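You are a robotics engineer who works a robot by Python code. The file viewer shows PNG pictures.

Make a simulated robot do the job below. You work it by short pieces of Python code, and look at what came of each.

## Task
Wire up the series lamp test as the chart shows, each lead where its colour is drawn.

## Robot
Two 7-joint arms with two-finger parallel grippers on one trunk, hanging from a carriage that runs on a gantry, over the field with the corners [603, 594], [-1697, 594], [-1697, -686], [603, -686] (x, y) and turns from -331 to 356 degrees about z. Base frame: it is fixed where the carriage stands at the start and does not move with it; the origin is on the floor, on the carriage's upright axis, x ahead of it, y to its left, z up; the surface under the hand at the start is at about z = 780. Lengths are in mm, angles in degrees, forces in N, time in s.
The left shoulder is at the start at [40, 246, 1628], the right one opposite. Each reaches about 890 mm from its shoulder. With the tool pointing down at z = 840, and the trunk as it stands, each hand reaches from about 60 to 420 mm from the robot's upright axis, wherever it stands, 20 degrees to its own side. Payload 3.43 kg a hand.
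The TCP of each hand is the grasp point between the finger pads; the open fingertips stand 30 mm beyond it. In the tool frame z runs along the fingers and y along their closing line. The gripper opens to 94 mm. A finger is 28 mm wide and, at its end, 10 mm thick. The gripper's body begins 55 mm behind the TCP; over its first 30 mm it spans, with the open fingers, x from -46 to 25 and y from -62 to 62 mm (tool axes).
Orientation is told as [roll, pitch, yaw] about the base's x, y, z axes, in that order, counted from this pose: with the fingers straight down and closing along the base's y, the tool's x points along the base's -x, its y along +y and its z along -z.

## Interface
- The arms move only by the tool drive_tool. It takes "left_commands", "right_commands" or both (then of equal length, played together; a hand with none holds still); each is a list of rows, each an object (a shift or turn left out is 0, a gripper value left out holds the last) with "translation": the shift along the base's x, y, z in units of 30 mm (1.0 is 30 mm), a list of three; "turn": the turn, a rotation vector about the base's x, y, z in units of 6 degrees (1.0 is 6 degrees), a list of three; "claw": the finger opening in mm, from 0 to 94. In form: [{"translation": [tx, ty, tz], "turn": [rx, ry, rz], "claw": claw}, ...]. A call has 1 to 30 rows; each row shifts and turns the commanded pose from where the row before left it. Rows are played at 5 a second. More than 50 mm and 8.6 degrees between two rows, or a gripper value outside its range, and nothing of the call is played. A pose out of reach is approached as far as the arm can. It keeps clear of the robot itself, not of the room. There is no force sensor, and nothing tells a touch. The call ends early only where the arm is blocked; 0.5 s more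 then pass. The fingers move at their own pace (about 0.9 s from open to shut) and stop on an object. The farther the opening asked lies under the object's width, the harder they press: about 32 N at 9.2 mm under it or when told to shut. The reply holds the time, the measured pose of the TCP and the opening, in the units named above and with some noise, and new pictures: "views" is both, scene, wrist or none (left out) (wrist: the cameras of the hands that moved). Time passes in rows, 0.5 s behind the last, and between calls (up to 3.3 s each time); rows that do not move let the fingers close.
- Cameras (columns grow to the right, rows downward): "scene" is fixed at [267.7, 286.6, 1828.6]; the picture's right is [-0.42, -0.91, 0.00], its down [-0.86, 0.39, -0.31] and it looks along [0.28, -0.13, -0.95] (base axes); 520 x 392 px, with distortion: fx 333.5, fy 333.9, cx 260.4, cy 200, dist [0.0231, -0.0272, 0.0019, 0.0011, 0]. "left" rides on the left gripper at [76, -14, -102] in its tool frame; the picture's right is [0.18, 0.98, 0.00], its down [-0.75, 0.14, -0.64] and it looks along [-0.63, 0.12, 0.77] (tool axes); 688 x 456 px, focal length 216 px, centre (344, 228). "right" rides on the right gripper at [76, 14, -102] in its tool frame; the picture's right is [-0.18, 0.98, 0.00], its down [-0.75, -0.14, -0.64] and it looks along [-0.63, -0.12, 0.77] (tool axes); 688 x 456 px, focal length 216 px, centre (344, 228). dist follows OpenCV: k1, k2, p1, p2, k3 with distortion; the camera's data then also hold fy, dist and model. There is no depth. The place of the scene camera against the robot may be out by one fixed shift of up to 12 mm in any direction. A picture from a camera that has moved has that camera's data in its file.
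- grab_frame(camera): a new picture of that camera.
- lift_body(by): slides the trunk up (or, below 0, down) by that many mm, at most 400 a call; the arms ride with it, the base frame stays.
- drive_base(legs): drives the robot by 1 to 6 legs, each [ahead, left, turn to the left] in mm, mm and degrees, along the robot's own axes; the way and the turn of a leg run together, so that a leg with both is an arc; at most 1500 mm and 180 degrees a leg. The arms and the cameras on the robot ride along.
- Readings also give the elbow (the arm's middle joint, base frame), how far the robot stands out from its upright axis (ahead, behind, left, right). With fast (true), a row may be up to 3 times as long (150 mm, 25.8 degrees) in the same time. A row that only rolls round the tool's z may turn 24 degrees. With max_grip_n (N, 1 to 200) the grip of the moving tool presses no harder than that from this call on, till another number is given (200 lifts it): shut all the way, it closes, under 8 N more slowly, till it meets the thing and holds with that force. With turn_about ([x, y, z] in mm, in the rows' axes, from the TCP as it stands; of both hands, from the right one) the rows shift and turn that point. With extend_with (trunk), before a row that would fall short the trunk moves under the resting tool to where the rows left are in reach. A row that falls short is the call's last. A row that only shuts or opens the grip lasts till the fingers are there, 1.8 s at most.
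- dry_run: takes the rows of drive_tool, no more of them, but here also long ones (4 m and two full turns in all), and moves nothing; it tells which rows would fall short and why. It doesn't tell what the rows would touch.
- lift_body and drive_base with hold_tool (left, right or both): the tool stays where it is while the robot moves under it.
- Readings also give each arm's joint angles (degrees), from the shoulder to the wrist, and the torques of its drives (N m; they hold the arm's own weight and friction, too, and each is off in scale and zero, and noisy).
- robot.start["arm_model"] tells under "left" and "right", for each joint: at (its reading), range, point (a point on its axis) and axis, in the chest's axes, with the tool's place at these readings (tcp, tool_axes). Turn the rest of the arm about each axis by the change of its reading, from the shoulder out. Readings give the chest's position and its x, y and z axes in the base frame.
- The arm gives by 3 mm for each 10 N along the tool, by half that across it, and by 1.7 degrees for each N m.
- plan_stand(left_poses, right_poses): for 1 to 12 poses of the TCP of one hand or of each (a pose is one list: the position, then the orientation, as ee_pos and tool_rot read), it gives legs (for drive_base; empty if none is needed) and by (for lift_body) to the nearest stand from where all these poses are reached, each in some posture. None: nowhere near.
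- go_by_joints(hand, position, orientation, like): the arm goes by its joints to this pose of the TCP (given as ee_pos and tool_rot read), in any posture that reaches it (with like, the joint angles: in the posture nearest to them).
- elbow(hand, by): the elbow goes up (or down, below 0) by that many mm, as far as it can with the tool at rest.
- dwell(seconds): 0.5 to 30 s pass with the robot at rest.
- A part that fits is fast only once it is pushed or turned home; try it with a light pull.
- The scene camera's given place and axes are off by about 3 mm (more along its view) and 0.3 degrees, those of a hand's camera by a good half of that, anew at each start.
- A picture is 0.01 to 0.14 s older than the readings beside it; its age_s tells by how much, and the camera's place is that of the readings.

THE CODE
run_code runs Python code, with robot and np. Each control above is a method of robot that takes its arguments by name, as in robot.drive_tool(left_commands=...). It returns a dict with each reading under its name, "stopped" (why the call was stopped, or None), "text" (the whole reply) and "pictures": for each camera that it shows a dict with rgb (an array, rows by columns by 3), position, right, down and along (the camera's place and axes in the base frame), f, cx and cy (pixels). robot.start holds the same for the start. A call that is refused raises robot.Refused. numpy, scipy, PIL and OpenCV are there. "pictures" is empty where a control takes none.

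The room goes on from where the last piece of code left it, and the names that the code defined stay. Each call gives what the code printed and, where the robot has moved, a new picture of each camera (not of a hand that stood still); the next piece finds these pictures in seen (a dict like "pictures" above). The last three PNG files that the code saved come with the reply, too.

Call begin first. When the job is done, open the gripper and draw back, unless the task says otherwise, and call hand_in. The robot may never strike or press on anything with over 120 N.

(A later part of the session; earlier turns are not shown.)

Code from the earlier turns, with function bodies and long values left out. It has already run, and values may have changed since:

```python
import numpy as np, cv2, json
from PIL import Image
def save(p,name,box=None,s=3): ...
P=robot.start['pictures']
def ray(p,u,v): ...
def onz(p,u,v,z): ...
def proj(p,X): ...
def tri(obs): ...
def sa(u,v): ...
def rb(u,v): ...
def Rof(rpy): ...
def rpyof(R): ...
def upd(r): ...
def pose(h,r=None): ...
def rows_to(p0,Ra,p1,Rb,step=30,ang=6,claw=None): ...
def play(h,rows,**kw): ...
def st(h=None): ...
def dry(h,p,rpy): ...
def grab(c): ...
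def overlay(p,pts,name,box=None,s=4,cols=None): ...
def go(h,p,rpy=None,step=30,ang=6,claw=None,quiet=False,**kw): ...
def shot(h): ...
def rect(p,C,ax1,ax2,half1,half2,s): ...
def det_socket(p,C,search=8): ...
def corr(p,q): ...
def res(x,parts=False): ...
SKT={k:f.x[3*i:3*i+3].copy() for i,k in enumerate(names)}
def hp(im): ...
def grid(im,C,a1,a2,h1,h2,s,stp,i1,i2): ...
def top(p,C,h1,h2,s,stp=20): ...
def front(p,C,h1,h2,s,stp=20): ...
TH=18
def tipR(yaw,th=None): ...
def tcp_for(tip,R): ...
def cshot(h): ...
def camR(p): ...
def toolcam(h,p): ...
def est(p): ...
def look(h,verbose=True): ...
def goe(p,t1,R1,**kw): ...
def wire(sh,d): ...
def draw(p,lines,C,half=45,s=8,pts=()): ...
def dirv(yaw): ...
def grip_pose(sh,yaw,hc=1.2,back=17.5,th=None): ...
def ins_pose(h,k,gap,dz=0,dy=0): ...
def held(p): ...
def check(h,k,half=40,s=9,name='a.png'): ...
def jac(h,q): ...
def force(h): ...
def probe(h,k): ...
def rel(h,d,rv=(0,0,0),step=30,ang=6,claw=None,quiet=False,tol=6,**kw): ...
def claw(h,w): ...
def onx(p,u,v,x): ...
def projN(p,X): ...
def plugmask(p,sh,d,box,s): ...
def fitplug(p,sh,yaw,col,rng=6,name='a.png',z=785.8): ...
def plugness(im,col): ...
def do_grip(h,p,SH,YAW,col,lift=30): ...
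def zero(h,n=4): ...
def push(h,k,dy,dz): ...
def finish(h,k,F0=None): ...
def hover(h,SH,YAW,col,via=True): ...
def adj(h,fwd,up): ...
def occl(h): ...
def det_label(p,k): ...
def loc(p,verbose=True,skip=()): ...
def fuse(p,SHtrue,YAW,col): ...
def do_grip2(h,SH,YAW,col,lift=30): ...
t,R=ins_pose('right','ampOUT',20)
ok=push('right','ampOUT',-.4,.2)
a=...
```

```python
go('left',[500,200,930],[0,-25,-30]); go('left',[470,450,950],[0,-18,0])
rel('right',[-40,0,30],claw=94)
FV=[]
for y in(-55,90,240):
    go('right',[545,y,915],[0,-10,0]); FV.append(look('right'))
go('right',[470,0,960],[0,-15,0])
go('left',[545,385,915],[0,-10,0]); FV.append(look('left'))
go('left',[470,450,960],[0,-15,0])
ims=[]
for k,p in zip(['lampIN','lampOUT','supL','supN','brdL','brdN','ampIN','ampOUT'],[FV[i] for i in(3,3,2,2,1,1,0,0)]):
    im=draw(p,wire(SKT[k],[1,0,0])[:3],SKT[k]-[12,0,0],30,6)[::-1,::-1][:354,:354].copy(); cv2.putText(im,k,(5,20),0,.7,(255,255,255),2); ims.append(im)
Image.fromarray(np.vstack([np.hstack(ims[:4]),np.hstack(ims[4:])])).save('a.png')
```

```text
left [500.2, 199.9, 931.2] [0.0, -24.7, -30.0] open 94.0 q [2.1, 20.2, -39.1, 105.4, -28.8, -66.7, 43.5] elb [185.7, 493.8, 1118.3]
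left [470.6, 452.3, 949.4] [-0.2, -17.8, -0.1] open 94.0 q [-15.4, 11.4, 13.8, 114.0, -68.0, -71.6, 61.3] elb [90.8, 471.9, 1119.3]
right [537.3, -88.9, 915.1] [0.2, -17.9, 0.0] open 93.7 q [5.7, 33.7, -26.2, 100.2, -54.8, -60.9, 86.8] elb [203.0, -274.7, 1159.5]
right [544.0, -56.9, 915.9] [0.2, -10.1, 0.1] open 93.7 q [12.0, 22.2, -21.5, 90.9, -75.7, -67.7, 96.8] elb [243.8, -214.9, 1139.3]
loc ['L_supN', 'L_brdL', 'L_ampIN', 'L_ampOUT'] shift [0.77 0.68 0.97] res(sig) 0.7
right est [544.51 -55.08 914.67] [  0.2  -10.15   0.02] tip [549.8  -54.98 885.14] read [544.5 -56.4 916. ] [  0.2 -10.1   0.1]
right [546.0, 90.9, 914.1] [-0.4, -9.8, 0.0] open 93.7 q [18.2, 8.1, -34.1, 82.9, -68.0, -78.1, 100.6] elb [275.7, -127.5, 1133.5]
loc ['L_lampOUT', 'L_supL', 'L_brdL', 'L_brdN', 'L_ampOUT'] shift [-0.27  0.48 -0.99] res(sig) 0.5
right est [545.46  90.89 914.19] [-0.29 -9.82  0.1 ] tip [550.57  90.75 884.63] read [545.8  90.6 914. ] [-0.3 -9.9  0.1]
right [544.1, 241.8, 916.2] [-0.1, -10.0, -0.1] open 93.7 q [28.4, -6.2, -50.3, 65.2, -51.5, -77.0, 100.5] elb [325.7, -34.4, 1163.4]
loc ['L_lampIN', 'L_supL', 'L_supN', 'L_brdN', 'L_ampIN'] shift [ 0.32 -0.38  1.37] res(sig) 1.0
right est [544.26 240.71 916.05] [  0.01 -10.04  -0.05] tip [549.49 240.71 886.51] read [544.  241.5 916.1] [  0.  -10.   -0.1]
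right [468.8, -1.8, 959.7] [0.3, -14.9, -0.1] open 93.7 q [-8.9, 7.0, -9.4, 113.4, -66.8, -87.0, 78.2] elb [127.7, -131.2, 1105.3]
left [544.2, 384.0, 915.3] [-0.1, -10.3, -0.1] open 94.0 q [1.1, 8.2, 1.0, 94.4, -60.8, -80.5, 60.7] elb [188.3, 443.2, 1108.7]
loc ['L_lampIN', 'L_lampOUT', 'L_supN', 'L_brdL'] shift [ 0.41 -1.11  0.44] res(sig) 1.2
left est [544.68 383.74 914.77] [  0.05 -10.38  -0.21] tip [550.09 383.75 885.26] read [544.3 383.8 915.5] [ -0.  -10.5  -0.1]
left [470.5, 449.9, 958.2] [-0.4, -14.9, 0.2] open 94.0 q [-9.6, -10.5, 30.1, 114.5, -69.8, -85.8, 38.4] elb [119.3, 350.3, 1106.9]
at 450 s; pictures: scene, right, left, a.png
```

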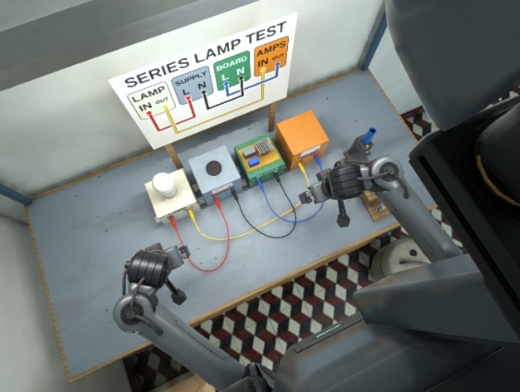

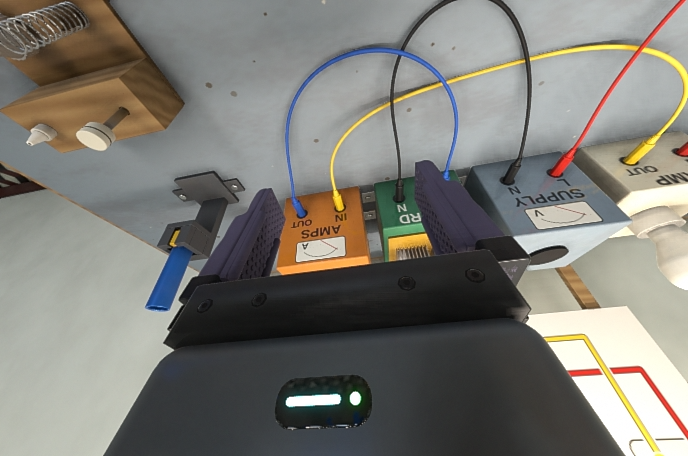

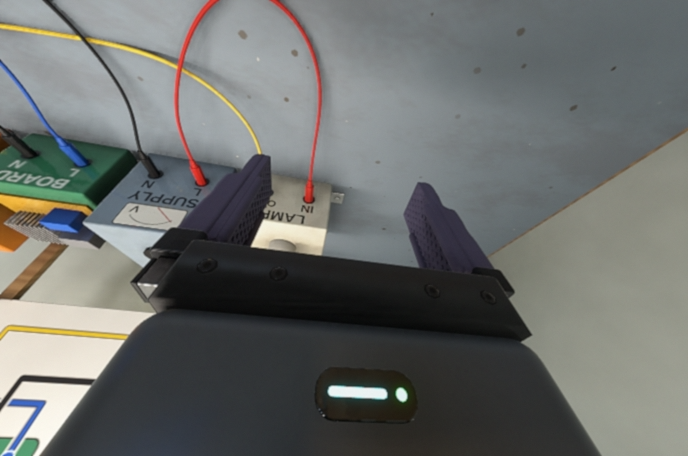

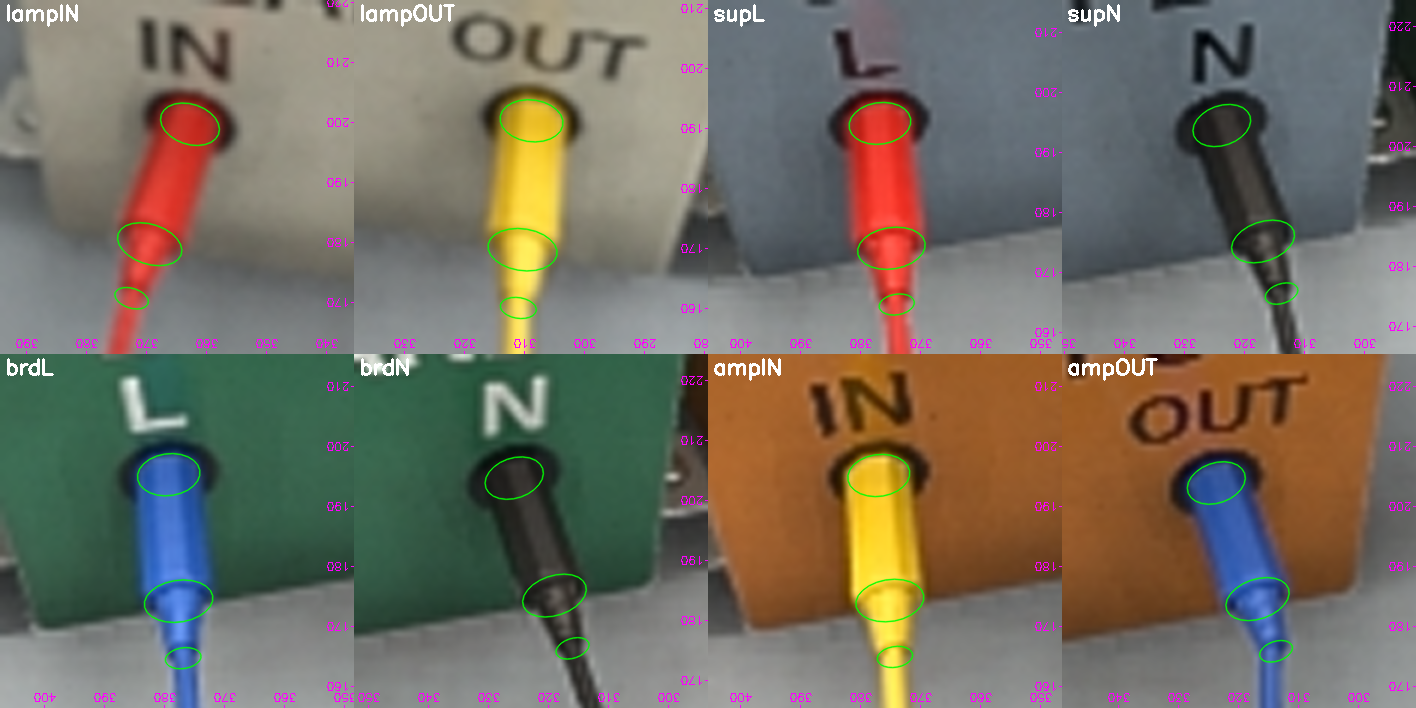

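```python
upd(robot.lift_body(by=170)); upd(robot.drive_base(legs=[[-150,-100,0]])); upd(robot.dwell(seconds=3)); st()
s=grab('scene'); save(np.hstack([P['scene']['rgb'][:320,90:440],s['rgb'][:320,90:440]]),'a.png',None,2.3)
```

```text
left [321.8, 348.5, 1128.9] [-0.1, -14.9, 0.1] open 94.0 q [-9.9, -9.9, 29.3, 114.7, -69.3, -85.7, 38.9] elb [-30.1, 252.8, 1278.0]
right [320.8, -101.4, 1129.7] [0.3, -14.9, -0.1] open 93.7 q [-9.0, 6.8, -9.3, 113.6, -66.3, -87.3, 77.6] elb [-24.5, -230.3, 1275.4]
at 457 s; pictures: scene, right, left, a.png
```

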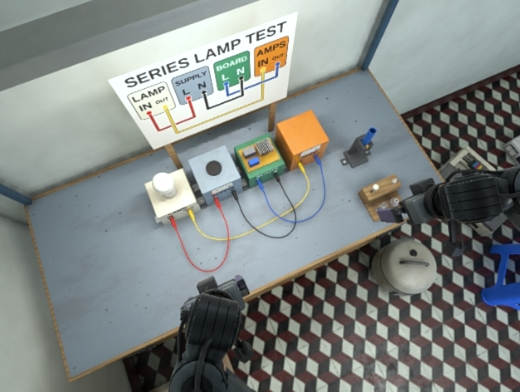

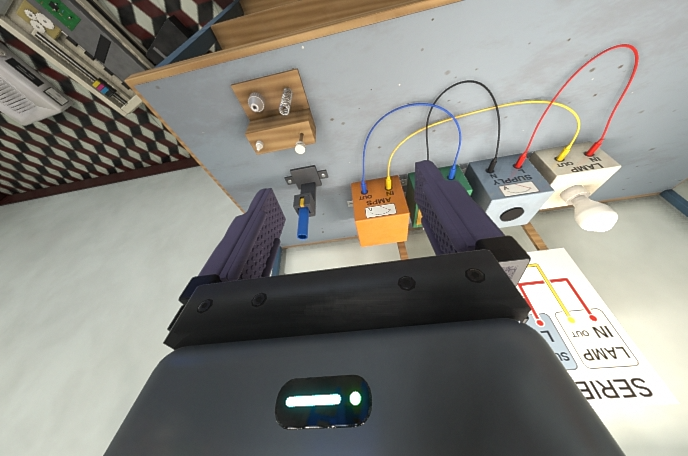

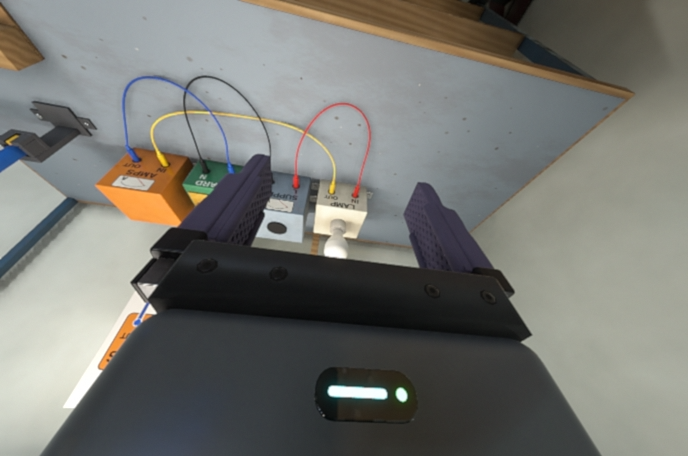

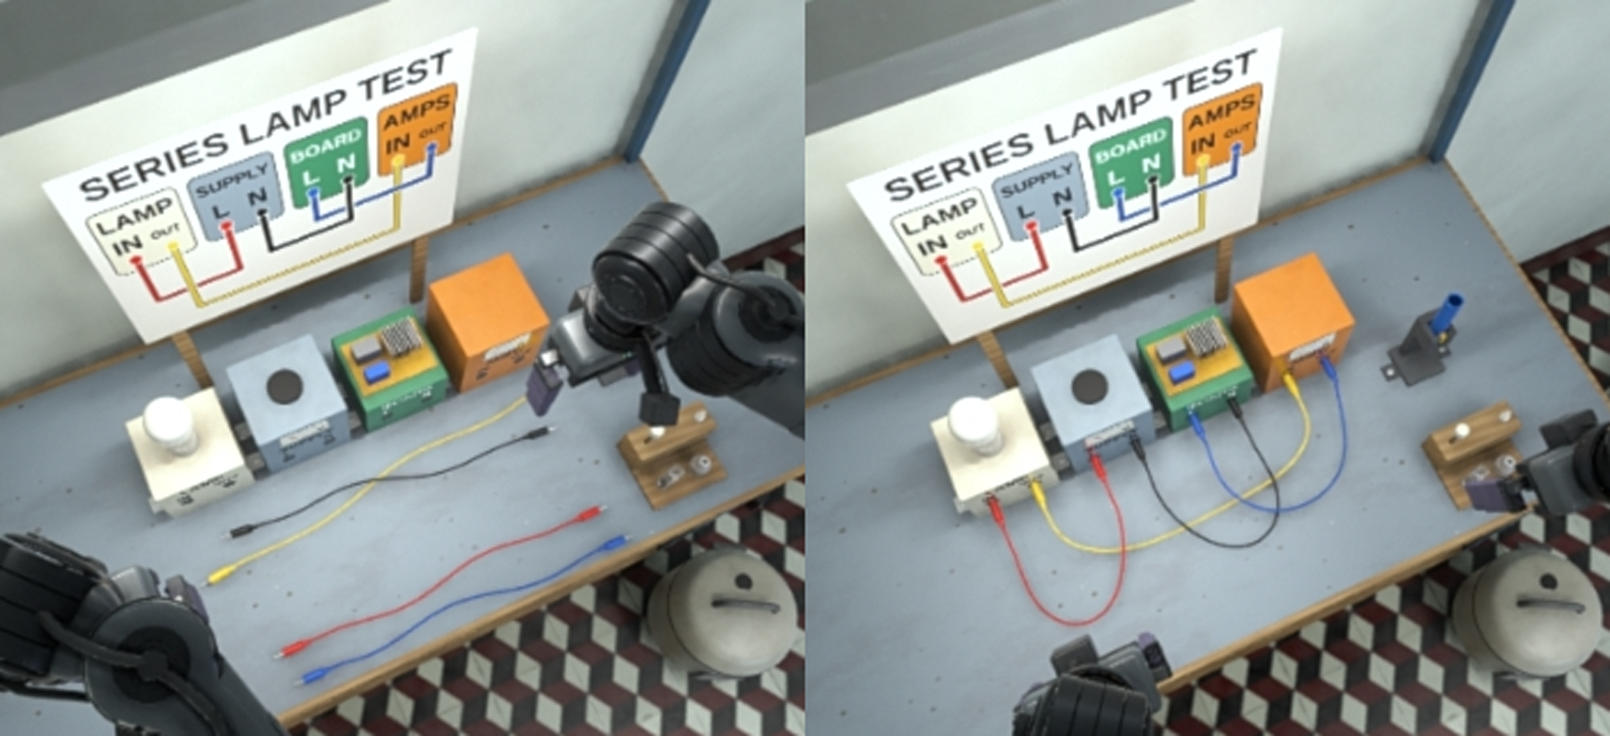

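Request:
hand_in()

```text
Handed in.
```

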